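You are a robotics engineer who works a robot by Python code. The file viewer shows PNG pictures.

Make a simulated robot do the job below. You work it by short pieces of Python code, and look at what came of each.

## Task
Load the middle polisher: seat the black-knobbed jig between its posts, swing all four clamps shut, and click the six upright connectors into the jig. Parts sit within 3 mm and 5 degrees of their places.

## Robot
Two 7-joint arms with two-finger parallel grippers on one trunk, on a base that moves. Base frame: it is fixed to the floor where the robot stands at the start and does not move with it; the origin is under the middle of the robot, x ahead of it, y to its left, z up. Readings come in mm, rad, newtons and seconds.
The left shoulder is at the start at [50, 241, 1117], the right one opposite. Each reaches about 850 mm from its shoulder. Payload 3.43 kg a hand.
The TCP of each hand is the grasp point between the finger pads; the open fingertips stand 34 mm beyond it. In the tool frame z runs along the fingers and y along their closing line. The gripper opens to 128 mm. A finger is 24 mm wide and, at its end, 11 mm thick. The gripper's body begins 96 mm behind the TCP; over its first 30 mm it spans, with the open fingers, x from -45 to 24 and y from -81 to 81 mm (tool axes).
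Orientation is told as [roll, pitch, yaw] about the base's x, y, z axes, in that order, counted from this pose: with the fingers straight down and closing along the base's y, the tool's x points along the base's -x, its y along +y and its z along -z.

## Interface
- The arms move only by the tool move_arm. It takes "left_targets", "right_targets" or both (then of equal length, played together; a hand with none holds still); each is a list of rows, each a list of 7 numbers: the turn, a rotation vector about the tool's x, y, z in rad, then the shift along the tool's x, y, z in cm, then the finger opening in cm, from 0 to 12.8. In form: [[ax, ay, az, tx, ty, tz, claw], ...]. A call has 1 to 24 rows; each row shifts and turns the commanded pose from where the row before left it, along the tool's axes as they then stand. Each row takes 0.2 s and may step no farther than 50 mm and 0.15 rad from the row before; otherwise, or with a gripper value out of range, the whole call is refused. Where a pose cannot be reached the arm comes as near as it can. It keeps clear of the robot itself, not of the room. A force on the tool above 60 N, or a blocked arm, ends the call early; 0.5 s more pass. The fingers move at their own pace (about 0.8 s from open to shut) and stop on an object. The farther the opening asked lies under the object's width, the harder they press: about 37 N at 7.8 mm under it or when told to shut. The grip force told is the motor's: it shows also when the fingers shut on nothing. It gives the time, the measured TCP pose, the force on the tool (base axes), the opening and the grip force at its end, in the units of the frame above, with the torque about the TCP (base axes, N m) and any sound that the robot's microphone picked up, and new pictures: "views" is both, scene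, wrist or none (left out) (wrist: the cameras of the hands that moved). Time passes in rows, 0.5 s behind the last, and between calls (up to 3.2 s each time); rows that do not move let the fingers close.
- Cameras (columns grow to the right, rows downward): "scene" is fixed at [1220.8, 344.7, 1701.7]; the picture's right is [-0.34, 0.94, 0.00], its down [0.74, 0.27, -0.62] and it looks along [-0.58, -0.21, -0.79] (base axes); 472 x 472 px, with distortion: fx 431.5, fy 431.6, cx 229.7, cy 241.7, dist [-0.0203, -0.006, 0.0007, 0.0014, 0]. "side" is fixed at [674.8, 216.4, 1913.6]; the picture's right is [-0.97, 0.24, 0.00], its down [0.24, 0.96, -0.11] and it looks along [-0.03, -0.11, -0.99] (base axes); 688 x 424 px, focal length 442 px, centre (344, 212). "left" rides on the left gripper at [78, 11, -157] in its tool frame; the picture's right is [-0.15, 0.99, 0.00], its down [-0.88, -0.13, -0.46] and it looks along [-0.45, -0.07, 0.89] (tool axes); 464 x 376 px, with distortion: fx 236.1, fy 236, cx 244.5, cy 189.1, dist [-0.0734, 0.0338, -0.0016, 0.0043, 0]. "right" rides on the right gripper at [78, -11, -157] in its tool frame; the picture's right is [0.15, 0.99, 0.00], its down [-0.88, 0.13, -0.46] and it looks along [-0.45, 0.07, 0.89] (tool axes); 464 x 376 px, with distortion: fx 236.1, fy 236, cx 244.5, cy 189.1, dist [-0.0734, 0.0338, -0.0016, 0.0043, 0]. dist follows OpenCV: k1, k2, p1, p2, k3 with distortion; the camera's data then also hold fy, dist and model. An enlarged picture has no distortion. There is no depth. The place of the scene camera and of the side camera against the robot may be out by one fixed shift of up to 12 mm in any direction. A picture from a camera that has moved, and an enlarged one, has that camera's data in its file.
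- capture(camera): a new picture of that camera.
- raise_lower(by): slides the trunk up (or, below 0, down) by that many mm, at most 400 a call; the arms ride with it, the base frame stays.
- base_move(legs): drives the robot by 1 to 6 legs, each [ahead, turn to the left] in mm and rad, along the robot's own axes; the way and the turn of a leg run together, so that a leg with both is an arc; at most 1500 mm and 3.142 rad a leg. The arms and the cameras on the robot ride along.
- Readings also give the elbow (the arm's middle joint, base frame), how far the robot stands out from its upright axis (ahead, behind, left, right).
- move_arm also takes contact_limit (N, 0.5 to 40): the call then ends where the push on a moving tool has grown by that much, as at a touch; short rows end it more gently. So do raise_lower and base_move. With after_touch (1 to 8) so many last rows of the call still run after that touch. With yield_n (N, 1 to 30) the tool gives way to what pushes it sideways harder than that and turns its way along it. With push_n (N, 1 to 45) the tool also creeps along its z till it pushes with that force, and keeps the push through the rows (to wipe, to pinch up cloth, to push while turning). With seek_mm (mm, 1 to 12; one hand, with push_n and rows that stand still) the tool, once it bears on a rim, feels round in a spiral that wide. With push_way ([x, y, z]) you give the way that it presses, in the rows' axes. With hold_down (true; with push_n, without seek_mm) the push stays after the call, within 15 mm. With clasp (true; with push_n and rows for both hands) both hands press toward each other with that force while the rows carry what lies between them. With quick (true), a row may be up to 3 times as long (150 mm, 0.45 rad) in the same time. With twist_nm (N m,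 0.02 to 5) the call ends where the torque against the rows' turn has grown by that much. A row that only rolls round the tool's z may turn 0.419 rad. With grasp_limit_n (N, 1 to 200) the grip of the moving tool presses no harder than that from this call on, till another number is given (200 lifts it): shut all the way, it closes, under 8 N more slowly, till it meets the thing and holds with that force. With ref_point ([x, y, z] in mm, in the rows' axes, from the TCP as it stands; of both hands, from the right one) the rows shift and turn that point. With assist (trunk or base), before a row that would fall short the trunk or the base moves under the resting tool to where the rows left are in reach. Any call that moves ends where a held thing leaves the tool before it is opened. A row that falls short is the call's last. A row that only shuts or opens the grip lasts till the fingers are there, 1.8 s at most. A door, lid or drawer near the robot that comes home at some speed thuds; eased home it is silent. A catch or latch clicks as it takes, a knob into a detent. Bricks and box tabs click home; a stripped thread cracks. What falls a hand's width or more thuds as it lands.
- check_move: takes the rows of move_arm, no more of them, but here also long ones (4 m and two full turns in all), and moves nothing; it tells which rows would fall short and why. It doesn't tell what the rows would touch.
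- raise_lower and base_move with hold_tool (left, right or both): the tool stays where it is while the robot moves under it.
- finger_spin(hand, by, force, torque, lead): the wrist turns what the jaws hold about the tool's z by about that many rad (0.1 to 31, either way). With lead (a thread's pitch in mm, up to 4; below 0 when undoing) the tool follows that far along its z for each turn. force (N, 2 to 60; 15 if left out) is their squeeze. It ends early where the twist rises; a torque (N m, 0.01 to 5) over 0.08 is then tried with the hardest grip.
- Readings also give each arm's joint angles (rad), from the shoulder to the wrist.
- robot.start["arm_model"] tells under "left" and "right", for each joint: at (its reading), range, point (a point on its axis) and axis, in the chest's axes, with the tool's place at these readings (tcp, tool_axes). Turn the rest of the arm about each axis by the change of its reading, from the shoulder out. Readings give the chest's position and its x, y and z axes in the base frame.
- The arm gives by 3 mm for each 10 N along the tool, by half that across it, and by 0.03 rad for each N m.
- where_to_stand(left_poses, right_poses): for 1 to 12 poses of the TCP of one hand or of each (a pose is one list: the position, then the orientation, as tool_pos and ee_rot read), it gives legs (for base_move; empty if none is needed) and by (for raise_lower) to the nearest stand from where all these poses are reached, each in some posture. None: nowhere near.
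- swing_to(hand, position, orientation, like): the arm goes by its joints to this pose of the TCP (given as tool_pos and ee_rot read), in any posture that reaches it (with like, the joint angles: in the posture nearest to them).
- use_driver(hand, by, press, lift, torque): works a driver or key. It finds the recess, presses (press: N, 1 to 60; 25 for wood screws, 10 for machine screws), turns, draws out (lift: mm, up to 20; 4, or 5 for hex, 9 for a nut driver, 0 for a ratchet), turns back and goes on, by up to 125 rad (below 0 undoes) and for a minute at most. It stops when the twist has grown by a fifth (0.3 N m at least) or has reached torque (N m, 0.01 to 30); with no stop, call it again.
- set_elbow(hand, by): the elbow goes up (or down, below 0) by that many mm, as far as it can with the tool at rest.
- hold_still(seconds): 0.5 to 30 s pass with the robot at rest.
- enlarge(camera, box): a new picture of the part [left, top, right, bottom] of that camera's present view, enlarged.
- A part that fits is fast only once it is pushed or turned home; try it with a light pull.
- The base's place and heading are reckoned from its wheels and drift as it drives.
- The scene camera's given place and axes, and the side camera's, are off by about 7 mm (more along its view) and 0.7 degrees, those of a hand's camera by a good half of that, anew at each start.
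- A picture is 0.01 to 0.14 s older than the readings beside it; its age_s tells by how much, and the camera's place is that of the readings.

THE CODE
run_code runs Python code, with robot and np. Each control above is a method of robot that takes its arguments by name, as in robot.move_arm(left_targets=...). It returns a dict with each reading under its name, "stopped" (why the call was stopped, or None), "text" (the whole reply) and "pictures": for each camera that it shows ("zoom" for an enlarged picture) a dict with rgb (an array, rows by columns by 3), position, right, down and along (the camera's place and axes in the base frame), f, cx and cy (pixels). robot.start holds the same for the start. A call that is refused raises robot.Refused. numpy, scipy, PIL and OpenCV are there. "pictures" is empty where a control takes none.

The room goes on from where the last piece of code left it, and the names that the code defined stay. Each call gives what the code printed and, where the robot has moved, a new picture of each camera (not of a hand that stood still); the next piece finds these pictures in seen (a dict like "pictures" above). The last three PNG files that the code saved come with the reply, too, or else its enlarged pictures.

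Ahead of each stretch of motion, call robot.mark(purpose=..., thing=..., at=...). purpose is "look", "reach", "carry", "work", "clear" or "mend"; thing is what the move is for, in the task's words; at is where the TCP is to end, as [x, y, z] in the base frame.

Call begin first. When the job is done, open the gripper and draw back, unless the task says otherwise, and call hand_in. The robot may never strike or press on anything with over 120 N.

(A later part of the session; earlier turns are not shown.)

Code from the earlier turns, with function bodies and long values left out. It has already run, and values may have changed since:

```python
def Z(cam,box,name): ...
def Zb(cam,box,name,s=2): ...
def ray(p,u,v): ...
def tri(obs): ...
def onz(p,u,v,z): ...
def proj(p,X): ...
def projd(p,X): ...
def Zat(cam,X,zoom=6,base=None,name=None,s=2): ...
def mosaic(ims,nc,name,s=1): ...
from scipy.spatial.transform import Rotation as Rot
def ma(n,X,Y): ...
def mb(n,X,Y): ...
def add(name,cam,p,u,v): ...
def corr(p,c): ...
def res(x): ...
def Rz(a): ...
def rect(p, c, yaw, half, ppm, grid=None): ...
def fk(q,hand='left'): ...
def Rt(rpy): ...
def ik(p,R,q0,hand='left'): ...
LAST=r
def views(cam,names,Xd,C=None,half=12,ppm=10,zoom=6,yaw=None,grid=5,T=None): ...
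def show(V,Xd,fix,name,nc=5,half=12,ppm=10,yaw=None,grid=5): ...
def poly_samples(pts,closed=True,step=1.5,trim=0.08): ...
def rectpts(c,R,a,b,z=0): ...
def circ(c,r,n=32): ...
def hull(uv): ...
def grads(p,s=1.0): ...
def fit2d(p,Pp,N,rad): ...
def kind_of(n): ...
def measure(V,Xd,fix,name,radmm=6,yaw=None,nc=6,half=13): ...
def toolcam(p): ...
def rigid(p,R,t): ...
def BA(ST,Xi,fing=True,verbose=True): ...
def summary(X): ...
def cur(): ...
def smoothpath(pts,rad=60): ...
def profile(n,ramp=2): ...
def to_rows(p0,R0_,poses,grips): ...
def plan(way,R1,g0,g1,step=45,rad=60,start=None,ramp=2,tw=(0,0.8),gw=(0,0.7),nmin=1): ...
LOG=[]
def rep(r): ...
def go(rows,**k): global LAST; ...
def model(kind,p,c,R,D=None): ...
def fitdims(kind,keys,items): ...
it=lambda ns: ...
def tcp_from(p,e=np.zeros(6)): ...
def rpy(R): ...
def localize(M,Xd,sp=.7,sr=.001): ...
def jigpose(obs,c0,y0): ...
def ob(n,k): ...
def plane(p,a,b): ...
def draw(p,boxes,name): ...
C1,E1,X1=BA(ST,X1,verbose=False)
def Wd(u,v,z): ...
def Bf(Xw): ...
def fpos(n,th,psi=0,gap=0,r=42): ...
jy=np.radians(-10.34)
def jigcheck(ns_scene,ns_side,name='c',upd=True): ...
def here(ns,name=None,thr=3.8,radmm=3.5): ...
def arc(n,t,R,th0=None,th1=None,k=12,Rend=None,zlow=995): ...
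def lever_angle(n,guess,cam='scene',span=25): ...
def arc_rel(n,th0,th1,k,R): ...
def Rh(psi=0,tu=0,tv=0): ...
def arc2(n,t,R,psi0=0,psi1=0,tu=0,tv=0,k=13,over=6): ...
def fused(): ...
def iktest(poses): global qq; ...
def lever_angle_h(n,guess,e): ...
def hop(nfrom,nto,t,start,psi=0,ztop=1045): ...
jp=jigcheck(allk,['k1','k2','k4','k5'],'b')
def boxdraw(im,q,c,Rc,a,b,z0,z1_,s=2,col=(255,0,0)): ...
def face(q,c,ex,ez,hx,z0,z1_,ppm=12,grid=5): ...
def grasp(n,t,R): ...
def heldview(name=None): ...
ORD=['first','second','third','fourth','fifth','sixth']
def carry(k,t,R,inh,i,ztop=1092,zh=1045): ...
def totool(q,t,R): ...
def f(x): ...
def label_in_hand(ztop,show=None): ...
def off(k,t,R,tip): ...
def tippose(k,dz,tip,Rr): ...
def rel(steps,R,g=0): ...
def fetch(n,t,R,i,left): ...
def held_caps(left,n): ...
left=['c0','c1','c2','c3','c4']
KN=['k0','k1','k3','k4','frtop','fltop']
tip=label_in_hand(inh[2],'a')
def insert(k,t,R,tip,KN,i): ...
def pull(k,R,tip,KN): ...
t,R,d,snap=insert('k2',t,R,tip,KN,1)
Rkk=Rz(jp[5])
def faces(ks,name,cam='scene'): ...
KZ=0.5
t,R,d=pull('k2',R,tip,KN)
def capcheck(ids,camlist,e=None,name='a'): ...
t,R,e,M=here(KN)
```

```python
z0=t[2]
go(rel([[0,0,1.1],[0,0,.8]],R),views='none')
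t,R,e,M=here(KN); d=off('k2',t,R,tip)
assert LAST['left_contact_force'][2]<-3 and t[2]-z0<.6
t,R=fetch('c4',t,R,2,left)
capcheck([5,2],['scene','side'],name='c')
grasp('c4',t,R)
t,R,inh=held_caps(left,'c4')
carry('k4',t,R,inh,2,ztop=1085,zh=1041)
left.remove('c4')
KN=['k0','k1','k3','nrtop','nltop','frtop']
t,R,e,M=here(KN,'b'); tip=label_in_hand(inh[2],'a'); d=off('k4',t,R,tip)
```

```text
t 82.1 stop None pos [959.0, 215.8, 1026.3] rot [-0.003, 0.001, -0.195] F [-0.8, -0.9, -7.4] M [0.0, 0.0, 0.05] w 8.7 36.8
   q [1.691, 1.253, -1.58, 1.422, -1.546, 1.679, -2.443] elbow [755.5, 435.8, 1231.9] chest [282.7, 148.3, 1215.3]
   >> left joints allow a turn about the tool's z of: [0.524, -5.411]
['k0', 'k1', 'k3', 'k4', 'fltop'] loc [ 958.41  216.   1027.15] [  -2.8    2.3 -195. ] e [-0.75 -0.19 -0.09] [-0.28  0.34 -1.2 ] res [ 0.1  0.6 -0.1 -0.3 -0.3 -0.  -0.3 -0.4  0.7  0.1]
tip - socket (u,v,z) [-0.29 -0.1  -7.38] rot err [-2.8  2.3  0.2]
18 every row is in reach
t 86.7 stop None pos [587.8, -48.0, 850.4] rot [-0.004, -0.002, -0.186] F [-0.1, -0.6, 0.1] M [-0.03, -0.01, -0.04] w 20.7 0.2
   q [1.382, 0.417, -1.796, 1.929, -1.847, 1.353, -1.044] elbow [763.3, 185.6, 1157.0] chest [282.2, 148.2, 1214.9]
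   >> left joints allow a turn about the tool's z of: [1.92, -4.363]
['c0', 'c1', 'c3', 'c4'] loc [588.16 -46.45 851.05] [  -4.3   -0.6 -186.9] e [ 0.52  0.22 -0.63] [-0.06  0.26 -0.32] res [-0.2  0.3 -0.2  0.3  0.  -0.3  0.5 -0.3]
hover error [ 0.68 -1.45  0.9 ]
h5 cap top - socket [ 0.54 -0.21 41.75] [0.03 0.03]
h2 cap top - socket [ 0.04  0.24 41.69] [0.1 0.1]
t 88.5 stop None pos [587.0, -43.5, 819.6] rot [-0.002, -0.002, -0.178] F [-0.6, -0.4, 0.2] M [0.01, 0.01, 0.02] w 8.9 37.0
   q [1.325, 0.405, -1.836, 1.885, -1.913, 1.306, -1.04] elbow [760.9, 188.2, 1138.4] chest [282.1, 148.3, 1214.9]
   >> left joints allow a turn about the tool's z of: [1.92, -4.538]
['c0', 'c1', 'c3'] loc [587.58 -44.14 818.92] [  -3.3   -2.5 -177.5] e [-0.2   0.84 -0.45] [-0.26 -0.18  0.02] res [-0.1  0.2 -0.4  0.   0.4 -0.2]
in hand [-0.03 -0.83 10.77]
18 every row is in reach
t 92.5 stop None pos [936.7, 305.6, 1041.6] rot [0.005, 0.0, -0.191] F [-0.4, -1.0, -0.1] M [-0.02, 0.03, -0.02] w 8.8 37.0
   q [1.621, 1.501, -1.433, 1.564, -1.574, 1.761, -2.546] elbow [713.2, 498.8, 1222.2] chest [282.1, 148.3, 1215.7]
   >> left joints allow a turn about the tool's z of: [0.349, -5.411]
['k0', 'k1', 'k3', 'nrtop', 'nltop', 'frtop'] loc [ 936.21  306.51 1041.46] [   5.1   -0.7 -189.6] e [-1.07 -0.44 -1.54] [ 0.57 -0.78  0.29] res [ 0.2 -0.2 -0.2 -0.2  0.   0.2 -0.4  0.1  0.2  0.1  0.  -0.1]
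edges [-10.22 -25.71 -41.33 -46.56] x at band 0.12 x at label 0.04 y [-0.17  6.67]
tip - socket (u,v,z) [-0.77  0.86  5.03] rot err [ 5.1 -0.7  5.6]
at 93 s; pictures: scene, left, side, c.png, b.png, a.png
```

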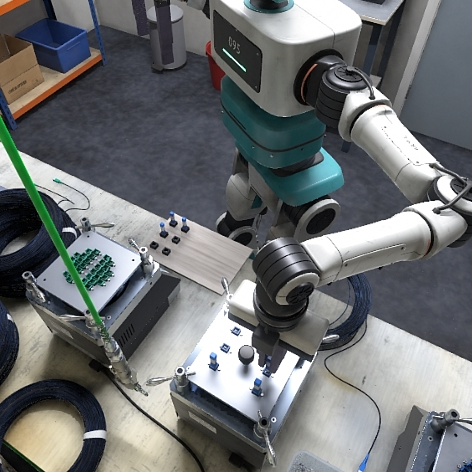

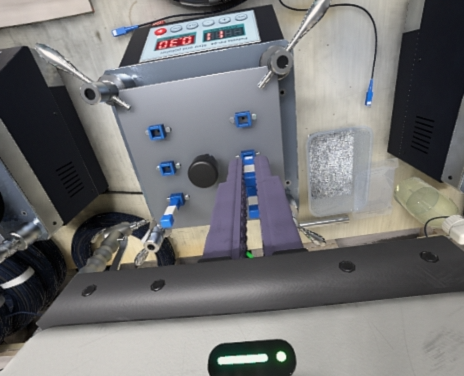

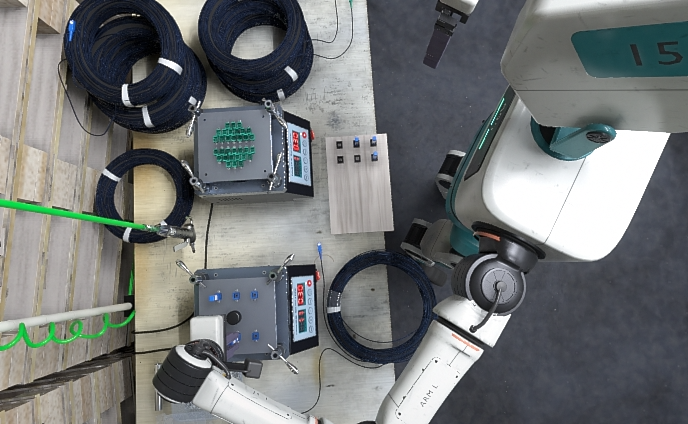

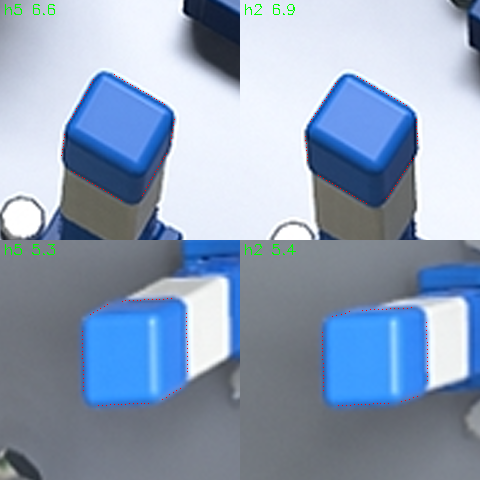

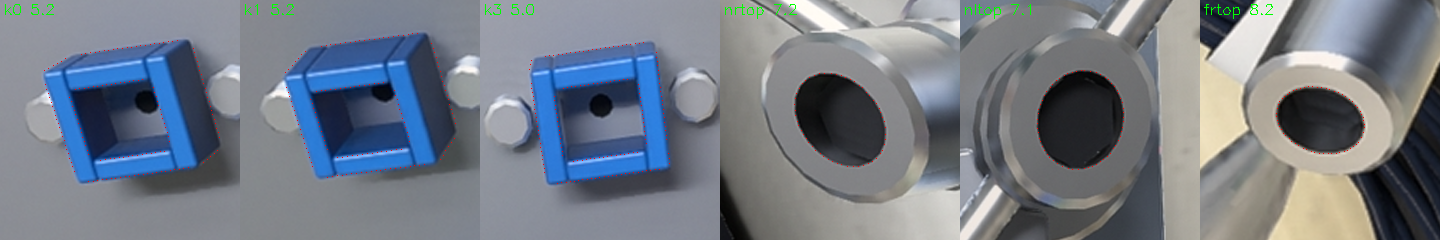

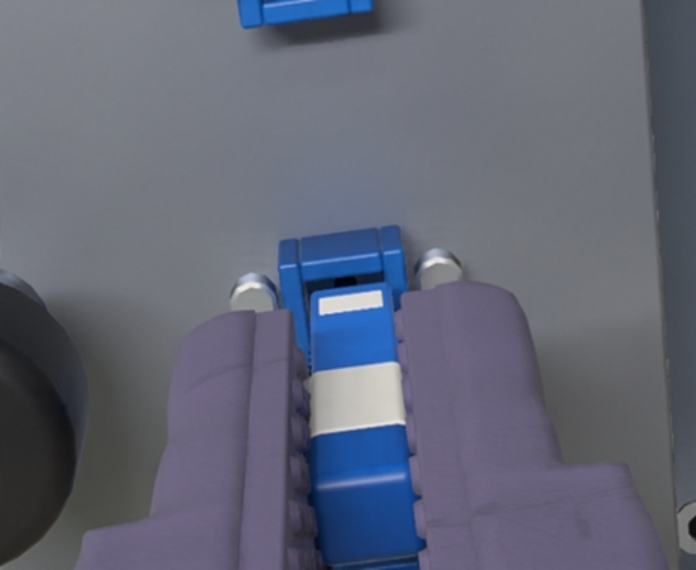

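```python
def pull(k,t,R,tip,KN):
    z0=t[2]; d=Rz(-jp[5])@(t+R@tip-X1[k]); up=16.5+d[2]+2.7
    go(rel([[0,0,up*x] for x in(.4,.33,.18,.09)],R),views='none')
    t,R,e,M=here(KN); d=off(k,t,R,tip); print('rise in pull',round(t[2]-z0,2)); return t,R,d
tip=label_in_hand((inh[2]+10.2)/2)
t,R,d,snap=insert('k4',t,R,tip,KN,2)
if snap and d[2]<-7.3 and LAST['stopped'] is None: t,R,d=pull('k4',t,R,tip,KN)
heldview('a');
```

```text
edges [-10.51 -25.99 -41.61 -46.84] x at band 0.24 x at label 0.14 y [-0.17  6.67]
t 93.2 stop None pos [937.9, 305.7, 1039.4] rot [0.005, 0.0, -0.191] F [0.4, -0.7, 0.3] M [0.01, 0.0, 0.0] w 8.8 36.9
   q [1.616, 1.499, -1.436, 1.564, -1.574, 1.752, -2.545] elbow [714.0, 497.9, 1223.8] chest [282.1, 148.3, 1215.7]
   >> left joints allow a turn about the tool's z of: [0.349, -5.411]
['k0', 'k1', 'k3', 'nrtop', 'nltop', 'frtop'] loc [ 936.48  305.4  1039.1 ] [   4.9   -0.4 -189.7] e [ 0.03 -0.46  0.75] [ 0.51  0.28 -0.23] res [ 0.  -0.2 -0.1 -0.1  0.1  0.  -0.2  0.3 -0.1  0.   0.3 -0.2]
tip - socket (u,v,z) [-0.4  -0.19  2.96] rot err [ 4.9 -0.4  5.6]
t 95.8 stop None pos [937.3, 304.6, 1027.0] rot [0.006, -0.008, -0.189] F [0.7, 2.6, 17.7] M [0.13, 0.01, -0.02] w 8.8 37.2
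   q [1.588, 1.506, -1.445, 1.571, -1.58, 1.71, -2.543] elbow [712.4, 499.5, 1219.8] chest [280.3, 148.3, 1216.5]
   >> left joints allow a turn about the tool's z of: [0.349, -5.411]
   >> heard: snap
['k0', 'k1', 'k3', 'nrtop', 'nltop', 'frtop'] loc [ 936.26  305.5  1028.14] [   6.2   -9.4 -187.2] e [ 0.26 -0.48  0.36] [ 0.78 -0.3   1.27] res [ 0.  -0.3 -0.2 -0.4  0.2  0.2 -0.3  0.1  0.2  0.4 -0.  -0.4]
tip - socket (u,v,z) [-0.09 -0.06 -8.01] rot err [ 6.2 -9.4  8.1]
t 96.7 stop None pos [937.7, 304.6, 1027.0] rot [0.006, -0.005, -0.187] F [2.4, -0.7, -3.9] M [-0.05, -0.16, 0.03] w 8.8 36.9
   q [1.59, 1.506, -1.44, 1.574, -1.576, 1.719, -2.539] elbow [712.4, 499.5, 1219.8] chest [282.1, 149.0, 1215.8]
   >> left joints allow a turn about the tool's z of: [0.349, -5.411]
['k0', 'k1', 'k3', 'nrtop', 'nltop', 'frtop'] loc [ 936.68  305.45 1028.05] [   5.6   -1.7 -188.3] e [-0.21  0.47  0.16] [-0.28 -0.33  0.44] res [ 0.1 -0.2 -0.2 -0.2  0.2  0.1 -0.   0.1 -0.   0.2 -0.2  0.1]
tip - socket (u,v,z) [-0.13 -0.06 -8.09] rot err [ 5.6 -1.7  7. ]
rise in pull -0.09
at 97 s; pictures: scene, left, side, a.png
```

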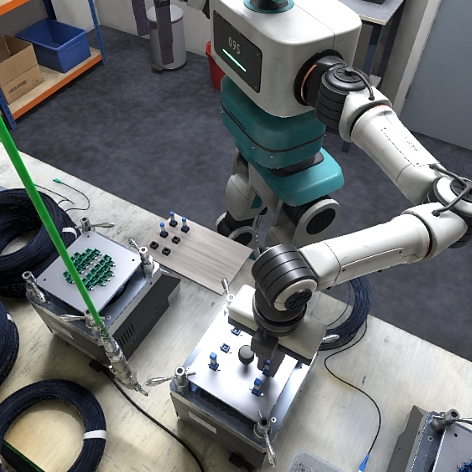

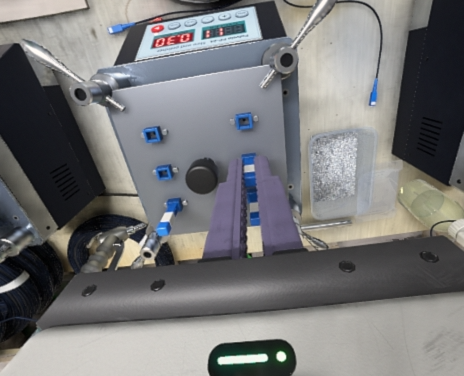

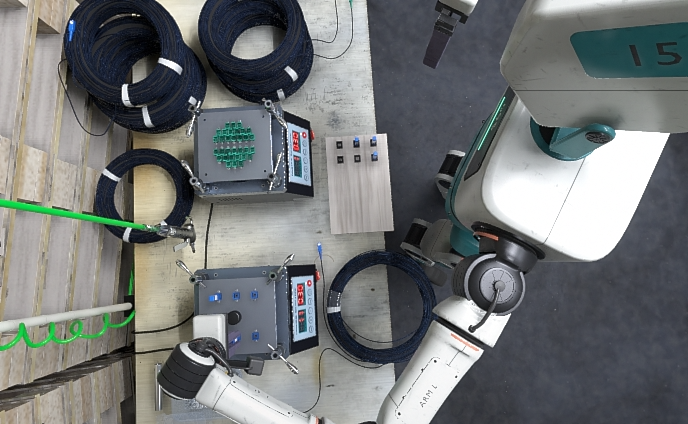

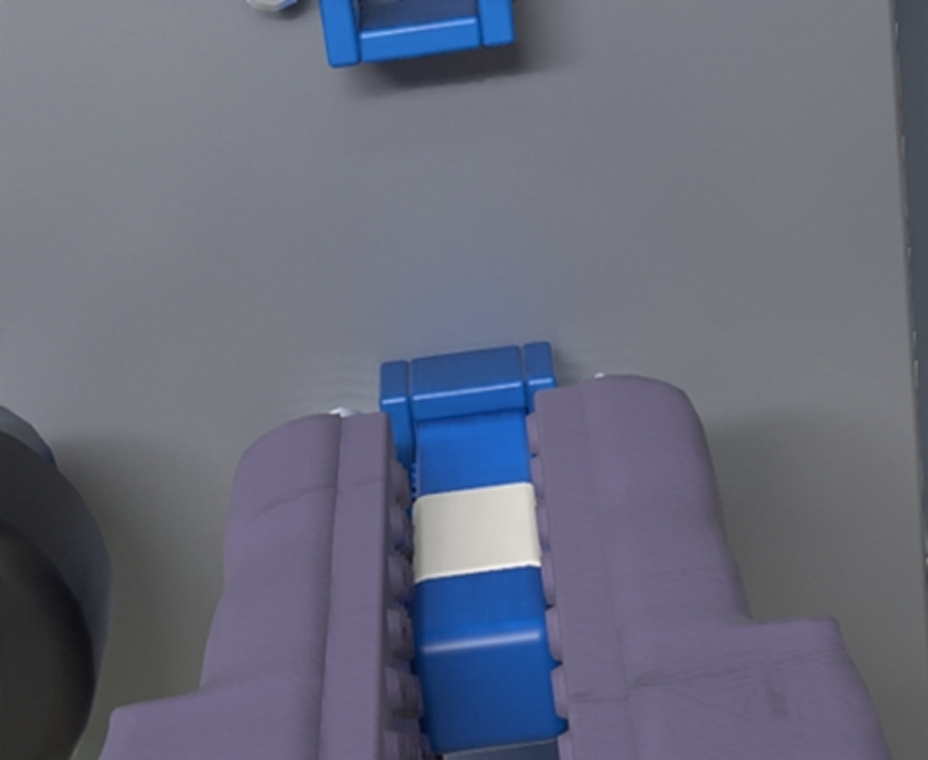

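```python
def grasp(n,t,R):
    c=X1[n].copy(); c[:2]+=0.35*(t-c)[:2]; g=LOG[-1][0][-1][6]*10; Rg=Rot.from_matrix([Rt([0,0,jy]),R]).mean().as_matrix()
    rows=to_rows(t,R,[(c+[0,0,dz],Rg) for dz in(33,19,11.5,10)],[g]*4)+[[0,0,0,0,0,0,0]]
    go(rows,views='none')
t,R=fetch('c1',t,R,3,left)
capcheck([5,2,4],['scene','side'],name='c')
grasp('c1',t,R)
t,R,inh=held_caps(left,'c1')
carry('k1',t,R,inh,3,ztop=1085,zh=1041)
left.remove('c1')
KN=['k0','k3','nrtop','nltop','fltop']
t,R,e,M=here(KN,'b'); tip=label_in_hand((inh[2]+10.2)/2,'a'); d=off('k1',t,R,tip)
```

```text
19 every row is in reach
t 101.6 stop None pos [579.5, -82.5, 849.4] rot [0.0, -0.003, -0.188] F [0.4, -1.0, 0.3] M [0.04, -0.02, -0.02] w 20.8 0.1
   q [1.307, 0.311, -1.702, 1.789, -1.866, 1.426, -1.089] elbow [748.0, 159.5, 1138.4] chest [282.0, 148.4, 1216.2]
   >> left joints allow a turn about the tool's z of: [1.92, -4.363]
['c0', 'c1', 'c3'] loc [578.98 -82.88 850.26] [   1.1   -1.8 -187.8] e [ 0.06 -0.38 -0.  ] [ 0.08  0.02 -0.09] res [ 0.6  0.  -0.2  0.3 -0.4 -0.4]
hover error [-1.33  1.5   0.11]
h5 cap top - socket [ 0.5  -0.2  41.75] [0.03 0.03]
h2 cap top - socket [ 0.04  0.24 41.69] [0.1 0.1]
h4 cap top - socket [-0.07 -0.24 41.73] [0.07 0.07]
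t 103.4 stop None pos [580.6, -84.7, 818.0] rot [-0.001, -0.002, -0.179] F [-0.1, 0.5, 0.9] M [-0.03, 0.01, -0.01] w 9.0 36.8
   q [1.257, 0.297, -1.738, 1.731, -1.918, 1.374, -1.101] elbow [744.9, 160.5, 1121.3] chest [281.9, 148.3, 1216.2]
   >> left joints allow a turn about the tool's z of: [1.92, -4.712]
['c0', 'c3'] loc [580.35 -84.19 817.61] [   0.6   -3.2 -178.3] e [ 0.42 -0.25  0.02] [ 0.08  0.15 -0.04] res [ 0.1  0.1 -0.1 -0.1]
in hand [ 0.04 -0.2   9.46]
17 every row is in reach
t 107.3 stop None pos [921.7, 222.3, 1041.0] rot [0.003, 0.001, -0.198] F [-0.1, -0.7, 0.5] M [0.01, 0.03, -0.01] w 8.9 37.1
   q [1.585, 1.332, -1.4, 1.602, -1.564, 1.759, -2.346] elbow [743.7, 457.4, 1221.9] chest [281.9, 148.3, 1216.2]
   >> left joints allow a turn about the tool's z of: [0.524, -5.236]
['k0', 'k3', 'nrtop', 'nltop', 'fltop'] loc [ 921.48  222.07 1041.1 ] [   4.6    2.1 -196.5] e [ 0.9  -0.22 -0.69] [0.05 0.28 0.64] res [ 0.2 -0.4 -0.2 -0.  -0.2 -0.1  0.1  0.3  0.3  0.2]
edges [ -9.98 -25.44 -41.   -46.23] x at band 0.01 x at label -0.08 y [-0.08  6.67]
tip - socket (u,v,z) [ 1.12 -0.79  5.62] rot err [ 4.6  2.1 -1.2]
at 107 s; pictures: scene, left, side, c.png, b.png, a.png
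```

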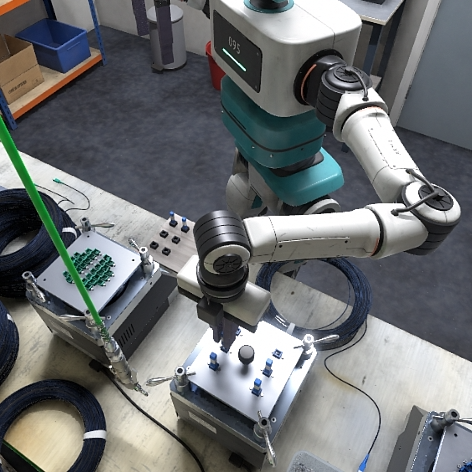

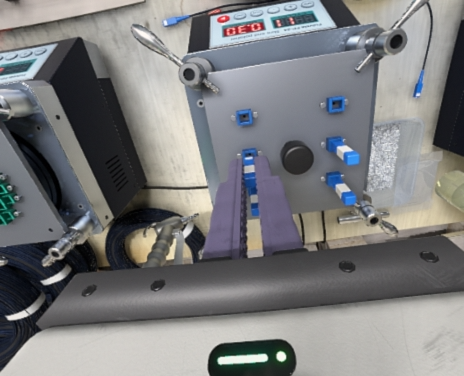

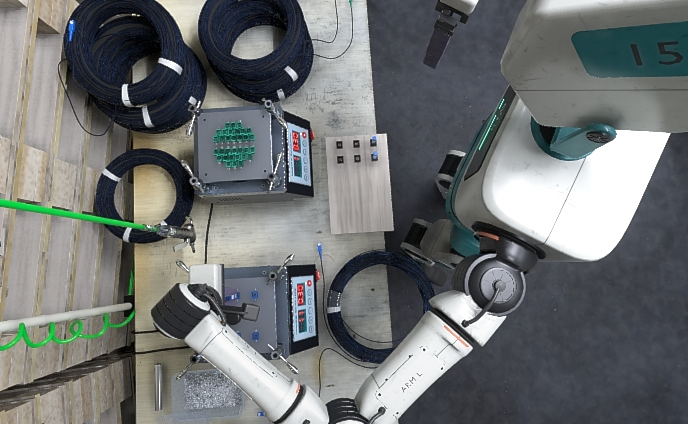

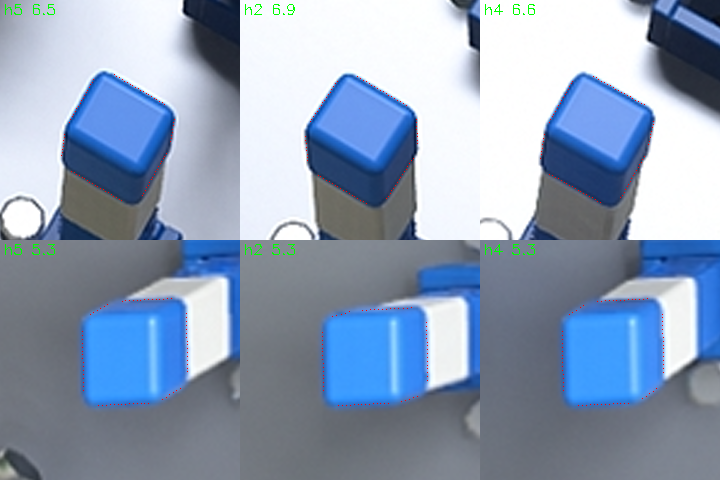

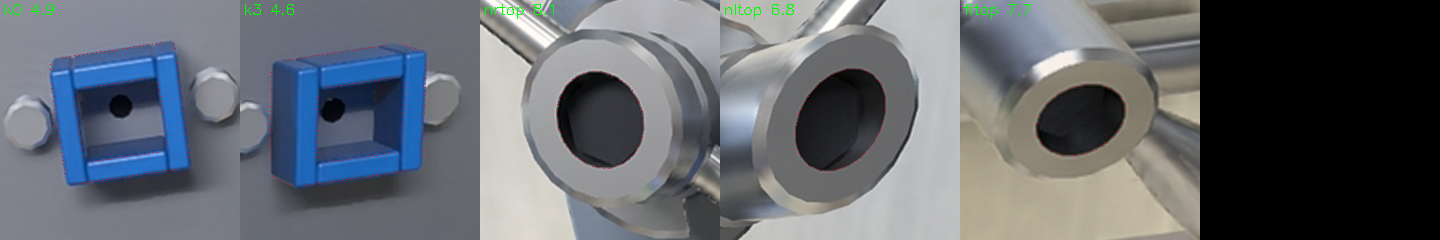

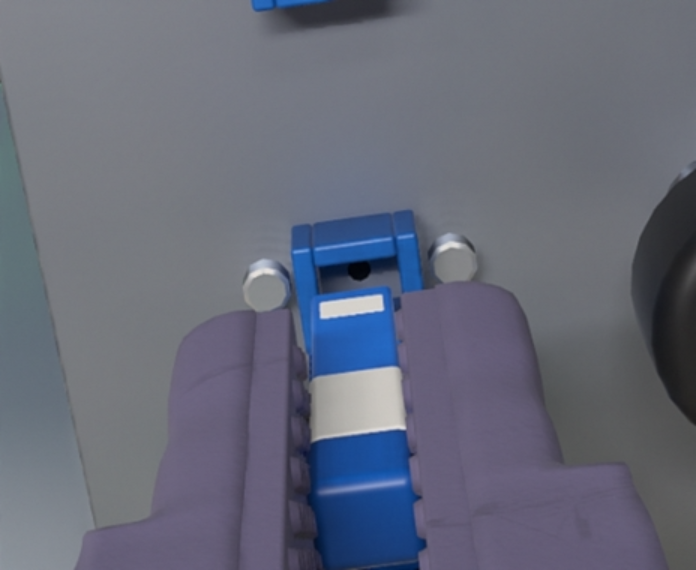

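```python
t,R,d,snap=insert('k1',t,R,tip,KN,3)
if snap and d[2]<-7.3 and LAST['stopped'] is None: t,R,d=pull('k1',t,R,tip,KN)
heldview('a');
```

```text
t 107.9 stop None pos [921.2, 224.6, 1037.4] rot [0.003, 0.003, -0.198] F [-0.2, -0.4, -0.1] M [-0.02, -0.04, -0.01] w 8.9 36.9
   q [1.578, 1.337, -1.401, 1.609, -1.564, 1.751, -2.344] elbow [743.4, 460.2, 1220.7] chest [282.0, 148.3, 1216.2]
   >> left joints allow a turn about the tool's z of: [0.524, -5.236]
['k0', 'k3', 'nrtop', 'nltop', 'fltop'] loc [ 920.46  222.92 1037.86] [   4.1    1.7 -196.6] e [ 0.07 -1.24 -0.79] [ 0.75 -0.04  0.14] res [ 0.3 -0.4 -0.2 -0.1 -0.4  0.   0.2  0.4  0.1 -0.2]
tip - socket (u,v,z) [-0.02 -0.18  2.37] rot err [ 4.1  1.7 -1.4]
t 110.4 stop None pos [920.8, 224.1, 1027.2] rot [-0.004, -0.01, -0.196] F [1.3, 0.7, 16.4] M [0.03, -0.07, -0.03] w 8.9 36.8
   q [1.552, 1.351, -1.405, 1.62, -1.571, 1.71, -2.344] elbow [743.2, 463.0, 1219.2] chest [279.2, 148.4, 1217.3]
   >> left joints allow a turn about the tool's z of: [0.524, -5.236]
   >> heard: snap
['k0', 'k3', 'nrtop', 'nltop', 'fltop'] loc [ 920.05  223.56 1027.57] [  -2.3   -7.  -195.3] e [-0.63  0.76 -1.06] [ 0.   -0.45  0.95] res [ 0.4 -0.5 -0.1 -0.1 -0.5  0.   0.2  0.4 -0.1  0.3]
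tip - socket (u,v,z) [-0.03 -0.02 -7.91] rot err [-2.3 -7.  -0. ]
t 111.4 stop None pos [921.3, 223.9, 1027.2] rot [-0.001, 0.0, -0.195] F [-0.3, -1.5, -4.8] M [-0.1, -0.03, 0.03] w 8.9 37.3
   q [1.553, 1.346, -1.403, 1.616, -1.566, 1.723, -2.344] elbow [742.6, 459.9, 1217.7] chest [282.2, 148.7, 1216.5]
   >> left joints allow a turn about the tool's z of: [0.524, -5.236]
['k0', 'k3', 'nrtop', 'nltop', 'fltop'] loc [ 920.49  223.36 1027.58] [  -0.8    1.4 -196. ] e [ 0.09 -0.09 -0.69] [ 0.48  0.11 -0.08] res [ 0.5 -0.4 -0.3 -0.2 -0.5  0.3  0.3  0.2 -0.  -0.1]
tip - socket (u,v,z) [-0.06 -0.04 -7.91] rot err [-0.8  1.4 -0.7]
rise in pull 0.01
at 111 s; pictures: scene, left, side, a.png
```

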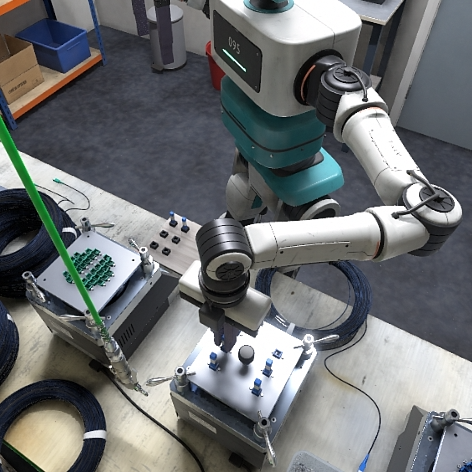

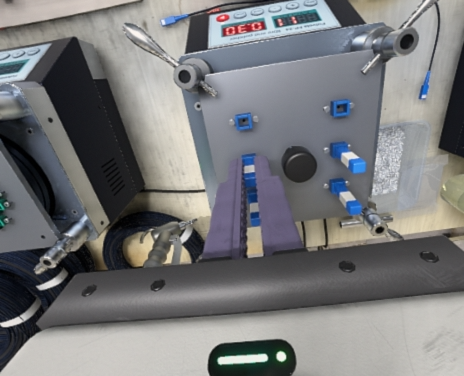

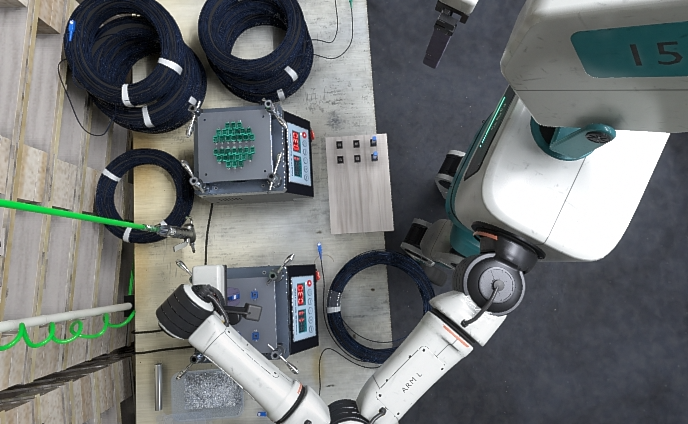

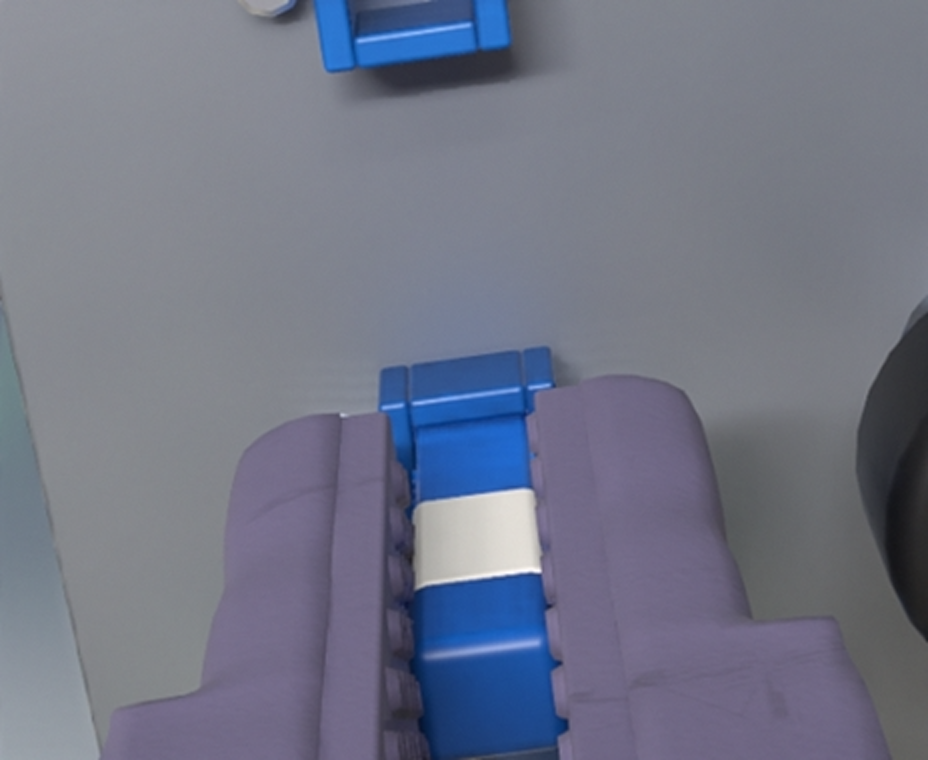

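```python
def held_caps(left,n):
    o=[m for m in left if m!=n]; t,R=fused()
    if o:
        t2,R,e,M=here(o); t=np.r_[t2[:2],(2*t[2]+t2[2])/3]
    inh=R.T@(X1[n]-t); print('in hand',inh)
    assert 8<LAST['left_gripper_width']<10 and abs(inh[0])<3
    return t,R,inh
t,R=fetch('c3',t,R,4,left)
capcheck([5,2,4,1],['scene','side'],name='c')
assert LAST['left_elbow'][2]>1095
grasp('c3',t,R)
t,R,inh=held_caps(left,'c3')
carry('k3',t,R,inh,4,ztop=1088,zh=1041)
left.remove('c3')
KN=['k0','nrtop','nltop','frtop']
t,R,e,M=here(KN,'b'); tip=label_in_hand((inh[2]+10.2)/2,'a'); d=off('k3',t,R,tip)
```

```text
18 every row is in reach
t 116.3 stop None pos [543.8, -38.0, 849.4] rot [0.001, -0.001, -0.187] F [0.5, 0.1, 0.1] M [-0.02, -0.01, 0.02] w 20.7 0.1
   q [1.271, 0.36, -1.716, 2.0, -1.934, 1.466, -0.927] elbow [752.8, 174.7, 1125.0] chest [281.7, 149.4, 1215.7]
   >> left joints allow a turn about the tool's z of: [2.094, -4.189]
['c0', 'c3'] loc [543.94 -37.51 850.11] [  -0.1    0.9 -187.3] e [ 0.93  0.03 -0.3 ] [-0.01  0.32 -0.06] res [-0.2  0.2  0.4 -0.2]
hover error [ 0.74 -0.54 -0.05]
h5 cap top - socket [ 0.49 -0.23 41.77] [0.05 0.05]
h2 cap top - socket [ 0.04  0.17 41.69] [0.1 0.1]
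h4 cap top - socket [-0.06 -0.26 41.8 ] [0.06 0.06]
h1 cap top - socket [ 0.23  0.08 41.69] [0.08 0.08]
t 117.9 stop None pos [541.6, -35.9, 818.6] rot [0.003, 0.001, -0.179] F [-1.0, -0.5, -0.4] M [0.01, 0.01, -0.01] w 9.0 37.4
   q [1.216, 0.351, -1.761, 1.951, -1.998, 1.417, -0.932] elbow [745.3, 178.5, 1108.0] chest [281.7, 149.4, 1215.6]
   >> left joints allow a turn about the tool's z of: [2.094, -4.363]
['c0'] loc [542.74 -37.05 818.92] [   1.3    1.3 -177.7] e [ 0.36 -0.68  0.07] [0.23 0.14 0.05] res [ 0.1 -0.1]
in hand [-0.45  0.15 10.78]
18 every row is in reach
t 122.0 stop None pos [898.5, 314.5, 1039.7] rot [-0.004, -0.003, -0.197] F [0.1, -0.4, -0.2] M [-0.02, 0.01, 0.0] w 8.9 36.9
   q [1.473, 1.609, -1.288, 1.738, -1.536, 1.751, -2.484] elbow [693.1, 524.6, 1222.5] chest [281.8, 149.3, 1215.7]
   >> left joints allow a turn about the tool's z of: [0.524, -5.411]
['k0', 'nrtop', 'nltop'] loc [ 898.44  313.77 1039.49] [  -0.9   -0.7 -197.5] e [ 0.08 -0.69 -0.27] [ 0.43 -0.2   0.74] res [ 0.1 -0.4 -0.2 -0.2  0.1  0.4]
edges [ -8.94 -24.16 -39.45 -44.61] x at band -0.45 x at label -0.65 y [-0.04  6.58]
tip - socket (u,v,z) [-0.55  0.4   3.34] rot err [-0.9 -0.7 -2.2]
at 122 s; pictures: scene, left, side, c.png, b.png, a.png
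```

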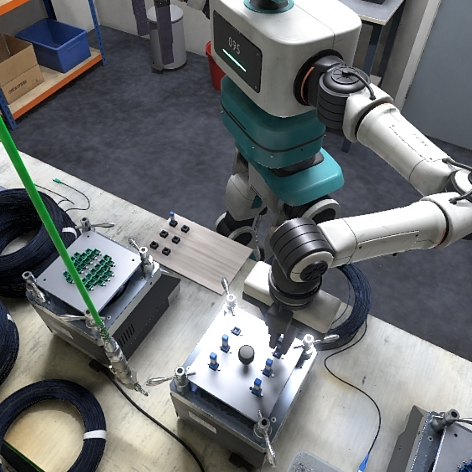

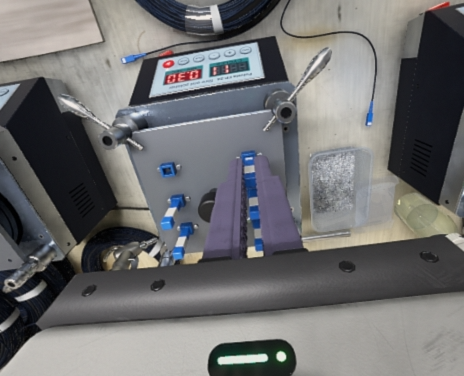

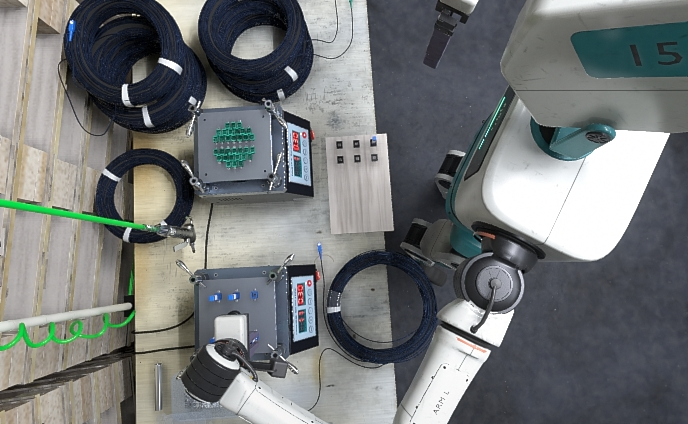

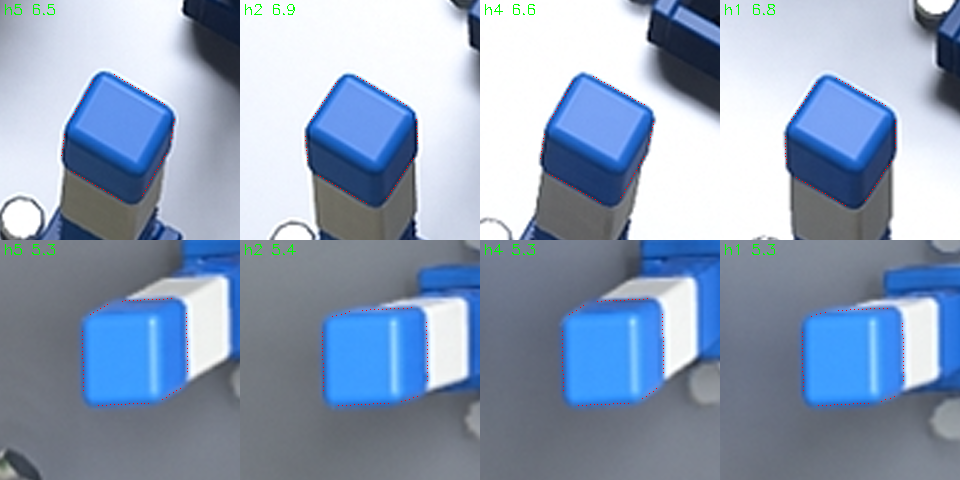

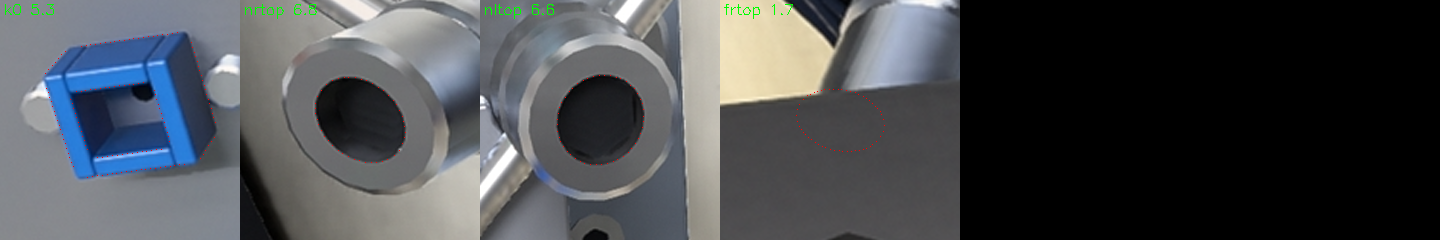

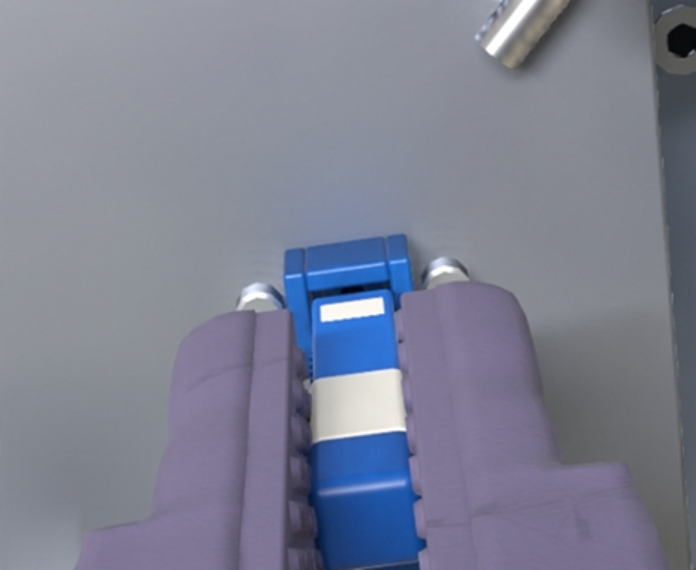

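```python
t,R,d,snap=insert('k3',t,R,tip,KN,4)
if snap and d[2]<-7.3 and LAST['stopped'] is None: t,R,d=pull('k3',t,R,tip,KN)
heldview('a');
```

```text
t 124.6 stop None pos [898.7, 313.7, 1028.6] rot [-0.002, -0.008, -0.198] F [-0.7, 2.8, 17.7] M [0.14, -0.02, 0.0] w 8.9 37.3
   q [1.447, 1.616, -1.304, 1.745, -1.543, 1.705, -2.482] elbow [688.1, 523.0, 1217.3] chest [280.0, 147.7, 1214.7]
   >> left joints allow a turn about the tool's z of: [0.524, -5.411]
   >> heard: snap
['k0', 'nrtop', 'nltop'] loc [ 898.29  313.42 1028.33] [  -1.2   -7.2 -196.2] e [ 0.83 -0.69 -0.77] [0.44 0.05 0.61] res [ 0.2 -0.3 -0.3 -0.1  0.2  0.2]
tip - socket (u,v,z) [-0.23  0.02 -7.81] rot err [-1.2 -7.2 -0.9]
t 125.5 stop None pos [898.5, 314.0, 1027.6] rot [-0.001, 0.001, -0.197] F [0.6, -1.0, -6.6] M [-0.04, 0.02, 0.0] w 8.9 36.4
   q [1.447, 1.613, -1.297, 1.744, -1.538, 1.717, -2.484] elbow [688.1, 523.0, 1217.3] chest [282.4, 149.4, 1215.8]
   >> left joints allow a turn about the tool's z of: [0.524, -5.411]
['k0', 'nrtop', 'nltop'] loc [ 898.79  313.37 1028.44] [  -2.2    1.1 -197.5] e [ 0.94 -0.16 -0.88] [0.28 0.14 0.21] res [ 0.1 -0.4 -0.3  0.2  0.3  0.1]
tip - socket (u,v,z) [-0.23  0.01 -7.71] rot err [-2.2  1.1 -2.3]
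rise in pull 0.11
at 126 s; pictures: scene, left, side, a.png
```

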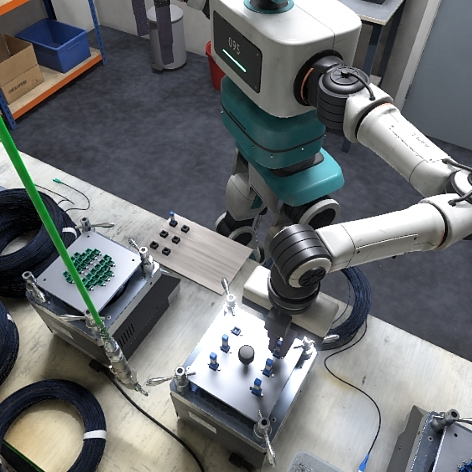

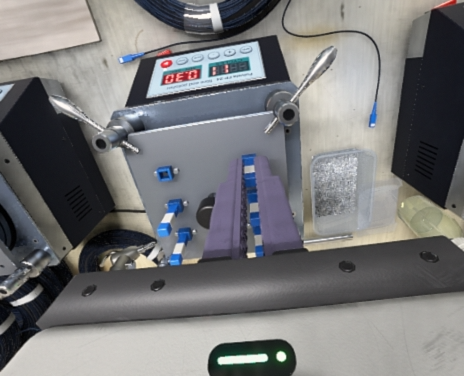

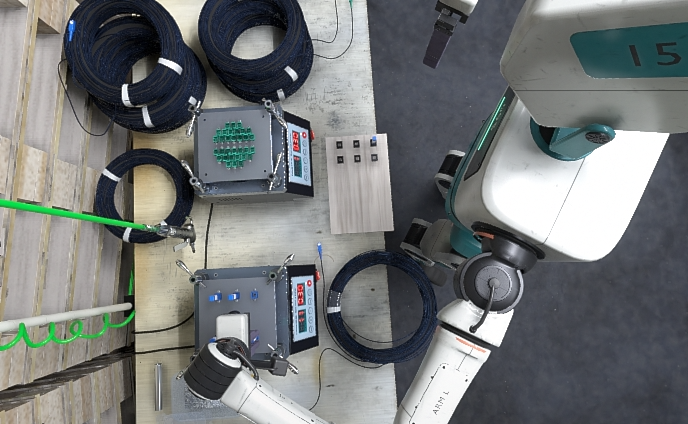

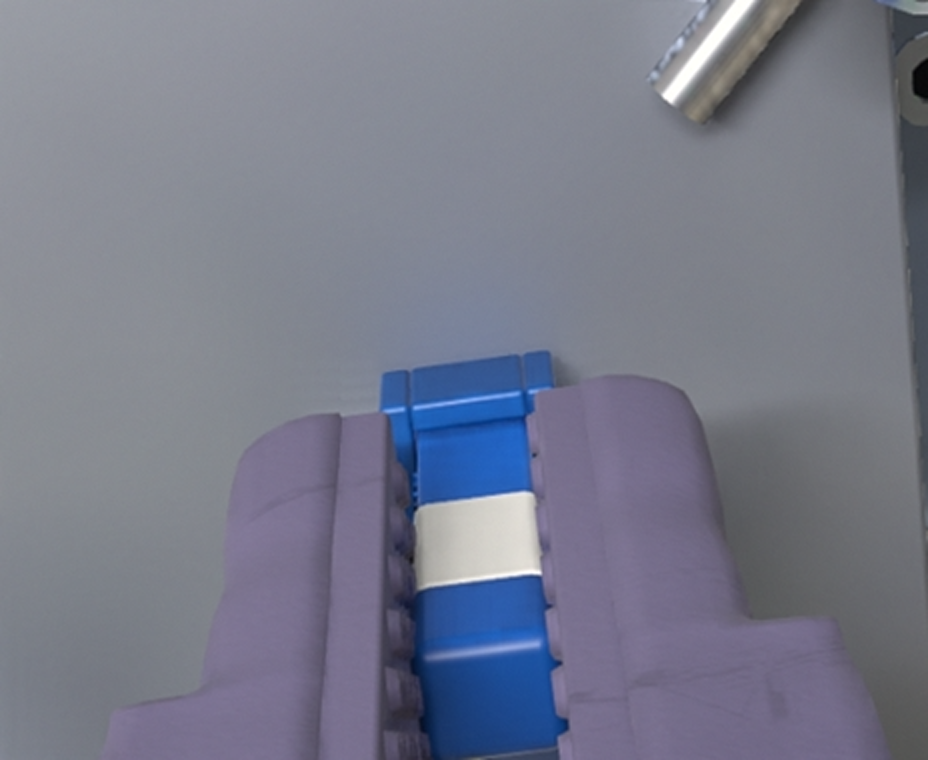

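```python
t,R=fetch('c0',t,R,5,left)
capcheck([5,2,4,1,3],['scene','side'],name='c')
assert LAST['left_elbow'][2]>1090
grasp('c0',t,R)
t,R,inh=held_caps(left,'c0')
carry('k0',t,R,inh,5,ztop=1086,zh=1042)
left.remove('c0')
KN=['nrtop','nltop','nrscr']
t,R,e,M=here(KN,'b'); tip=label_in_hand((inh[2]+10.2)/2,'a'); d=off('k0',t,R,tip)
```

```text
19 every row is in reach
t 130.6 stop None pos [538.3, -78.8, 852.3] rot [-0.006, -0.01, -0.18] F [-0.6, 0.3, 0.7] M [-0.03, -0.05, -0.03] w 20.8 0.0
   q [1.23, 0.251, -1.644, 1.855, -1.943, 1.515, -0.97] elbow [732.1, 147.5, 1111.3] chest [281.8, 148.9, 1216.6]
   >> left joints allow a turn about the tool's z of: [2.094, -4.189]
['c0'] loc [538.08 -78.26 851.49] [  -5.2   -8.  -177.6] e [-0.56  1.06  0.11] [-0.38 -0.23 -0.02] res [-0.1  0.2]
hover error [ 2.03 -2.03  1.33]
h5 cap top - socket [ 0.53 -0.2  41.76] [0.04 0.04]
h2 cap top - socket [ 0.06  0.2  41.67] [0.09 0.09]
h4 cap top - socket [ 0.01 -0.21 41.8 ] [0.05 0.05]
h1 cap top - socket [ 0.23  0.12 41.68] [0.1 0.1]
h3 cap top - socket [ 0.    0.2  41.59] [0.1 0.1]
t 132.3 stop None pos [536.8, -76.1, 819.1] rot [-0.002, 0.0, -0.179] F [-0.1, -1.0, -0.7] M [-0.01, 0.04, 0.0] w 8.8 37.3
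   q [1.178, 0.25, -1.689, 1.806, -1.993, 1.457, -0.993] elbow [726.1, 154.6, 1096.8] chest [281.8, 148.9, 1216.6]
   >> left joints allow a turn about the tool's z of: [2.094, -4.538]
in hand [ 0.81 -0.12 10.99]
17 every row is in reach
t 136.1 stop None pos [882.7, 230.8, 1040.6] rot [0.001, -0.004, -0.199] F [0.1, 0.1, -0.7] M [0.03, 0.01, 0.01] w 8.7 37.2
   q [1.403, 1.419, -1.189, 1.787, -1.552, 1.785, -2.253] elbow [727.5, 481.3, 1212.7] chest [281.9, 148.9, 1216.6]
   >> left joints allow a turn about the tool's z of: [0.698, -5.236]
['nrtop', 'nltop', 'nrscr'] loc [ 882.89  230.65 1041.89] [   0.3   -2.5 -198.8] e [-0.14 -0.33 -0.62] [0.39 0.21 0.24] res [-0.5  0.   0.1  0.1  0.5 -0.3]
edges [-13.15 -28.65 -44.24 -49.51] x at band 1.31 x at label 1.08 y [-0.04  6.75]
tip - socket (u,v,z) [-1.28 -0.06  5.63] rot err [ 0.3 -2.5 -3.5]
at 136 s; pictures: scene, left, side, c.png, b.png, a.png
```

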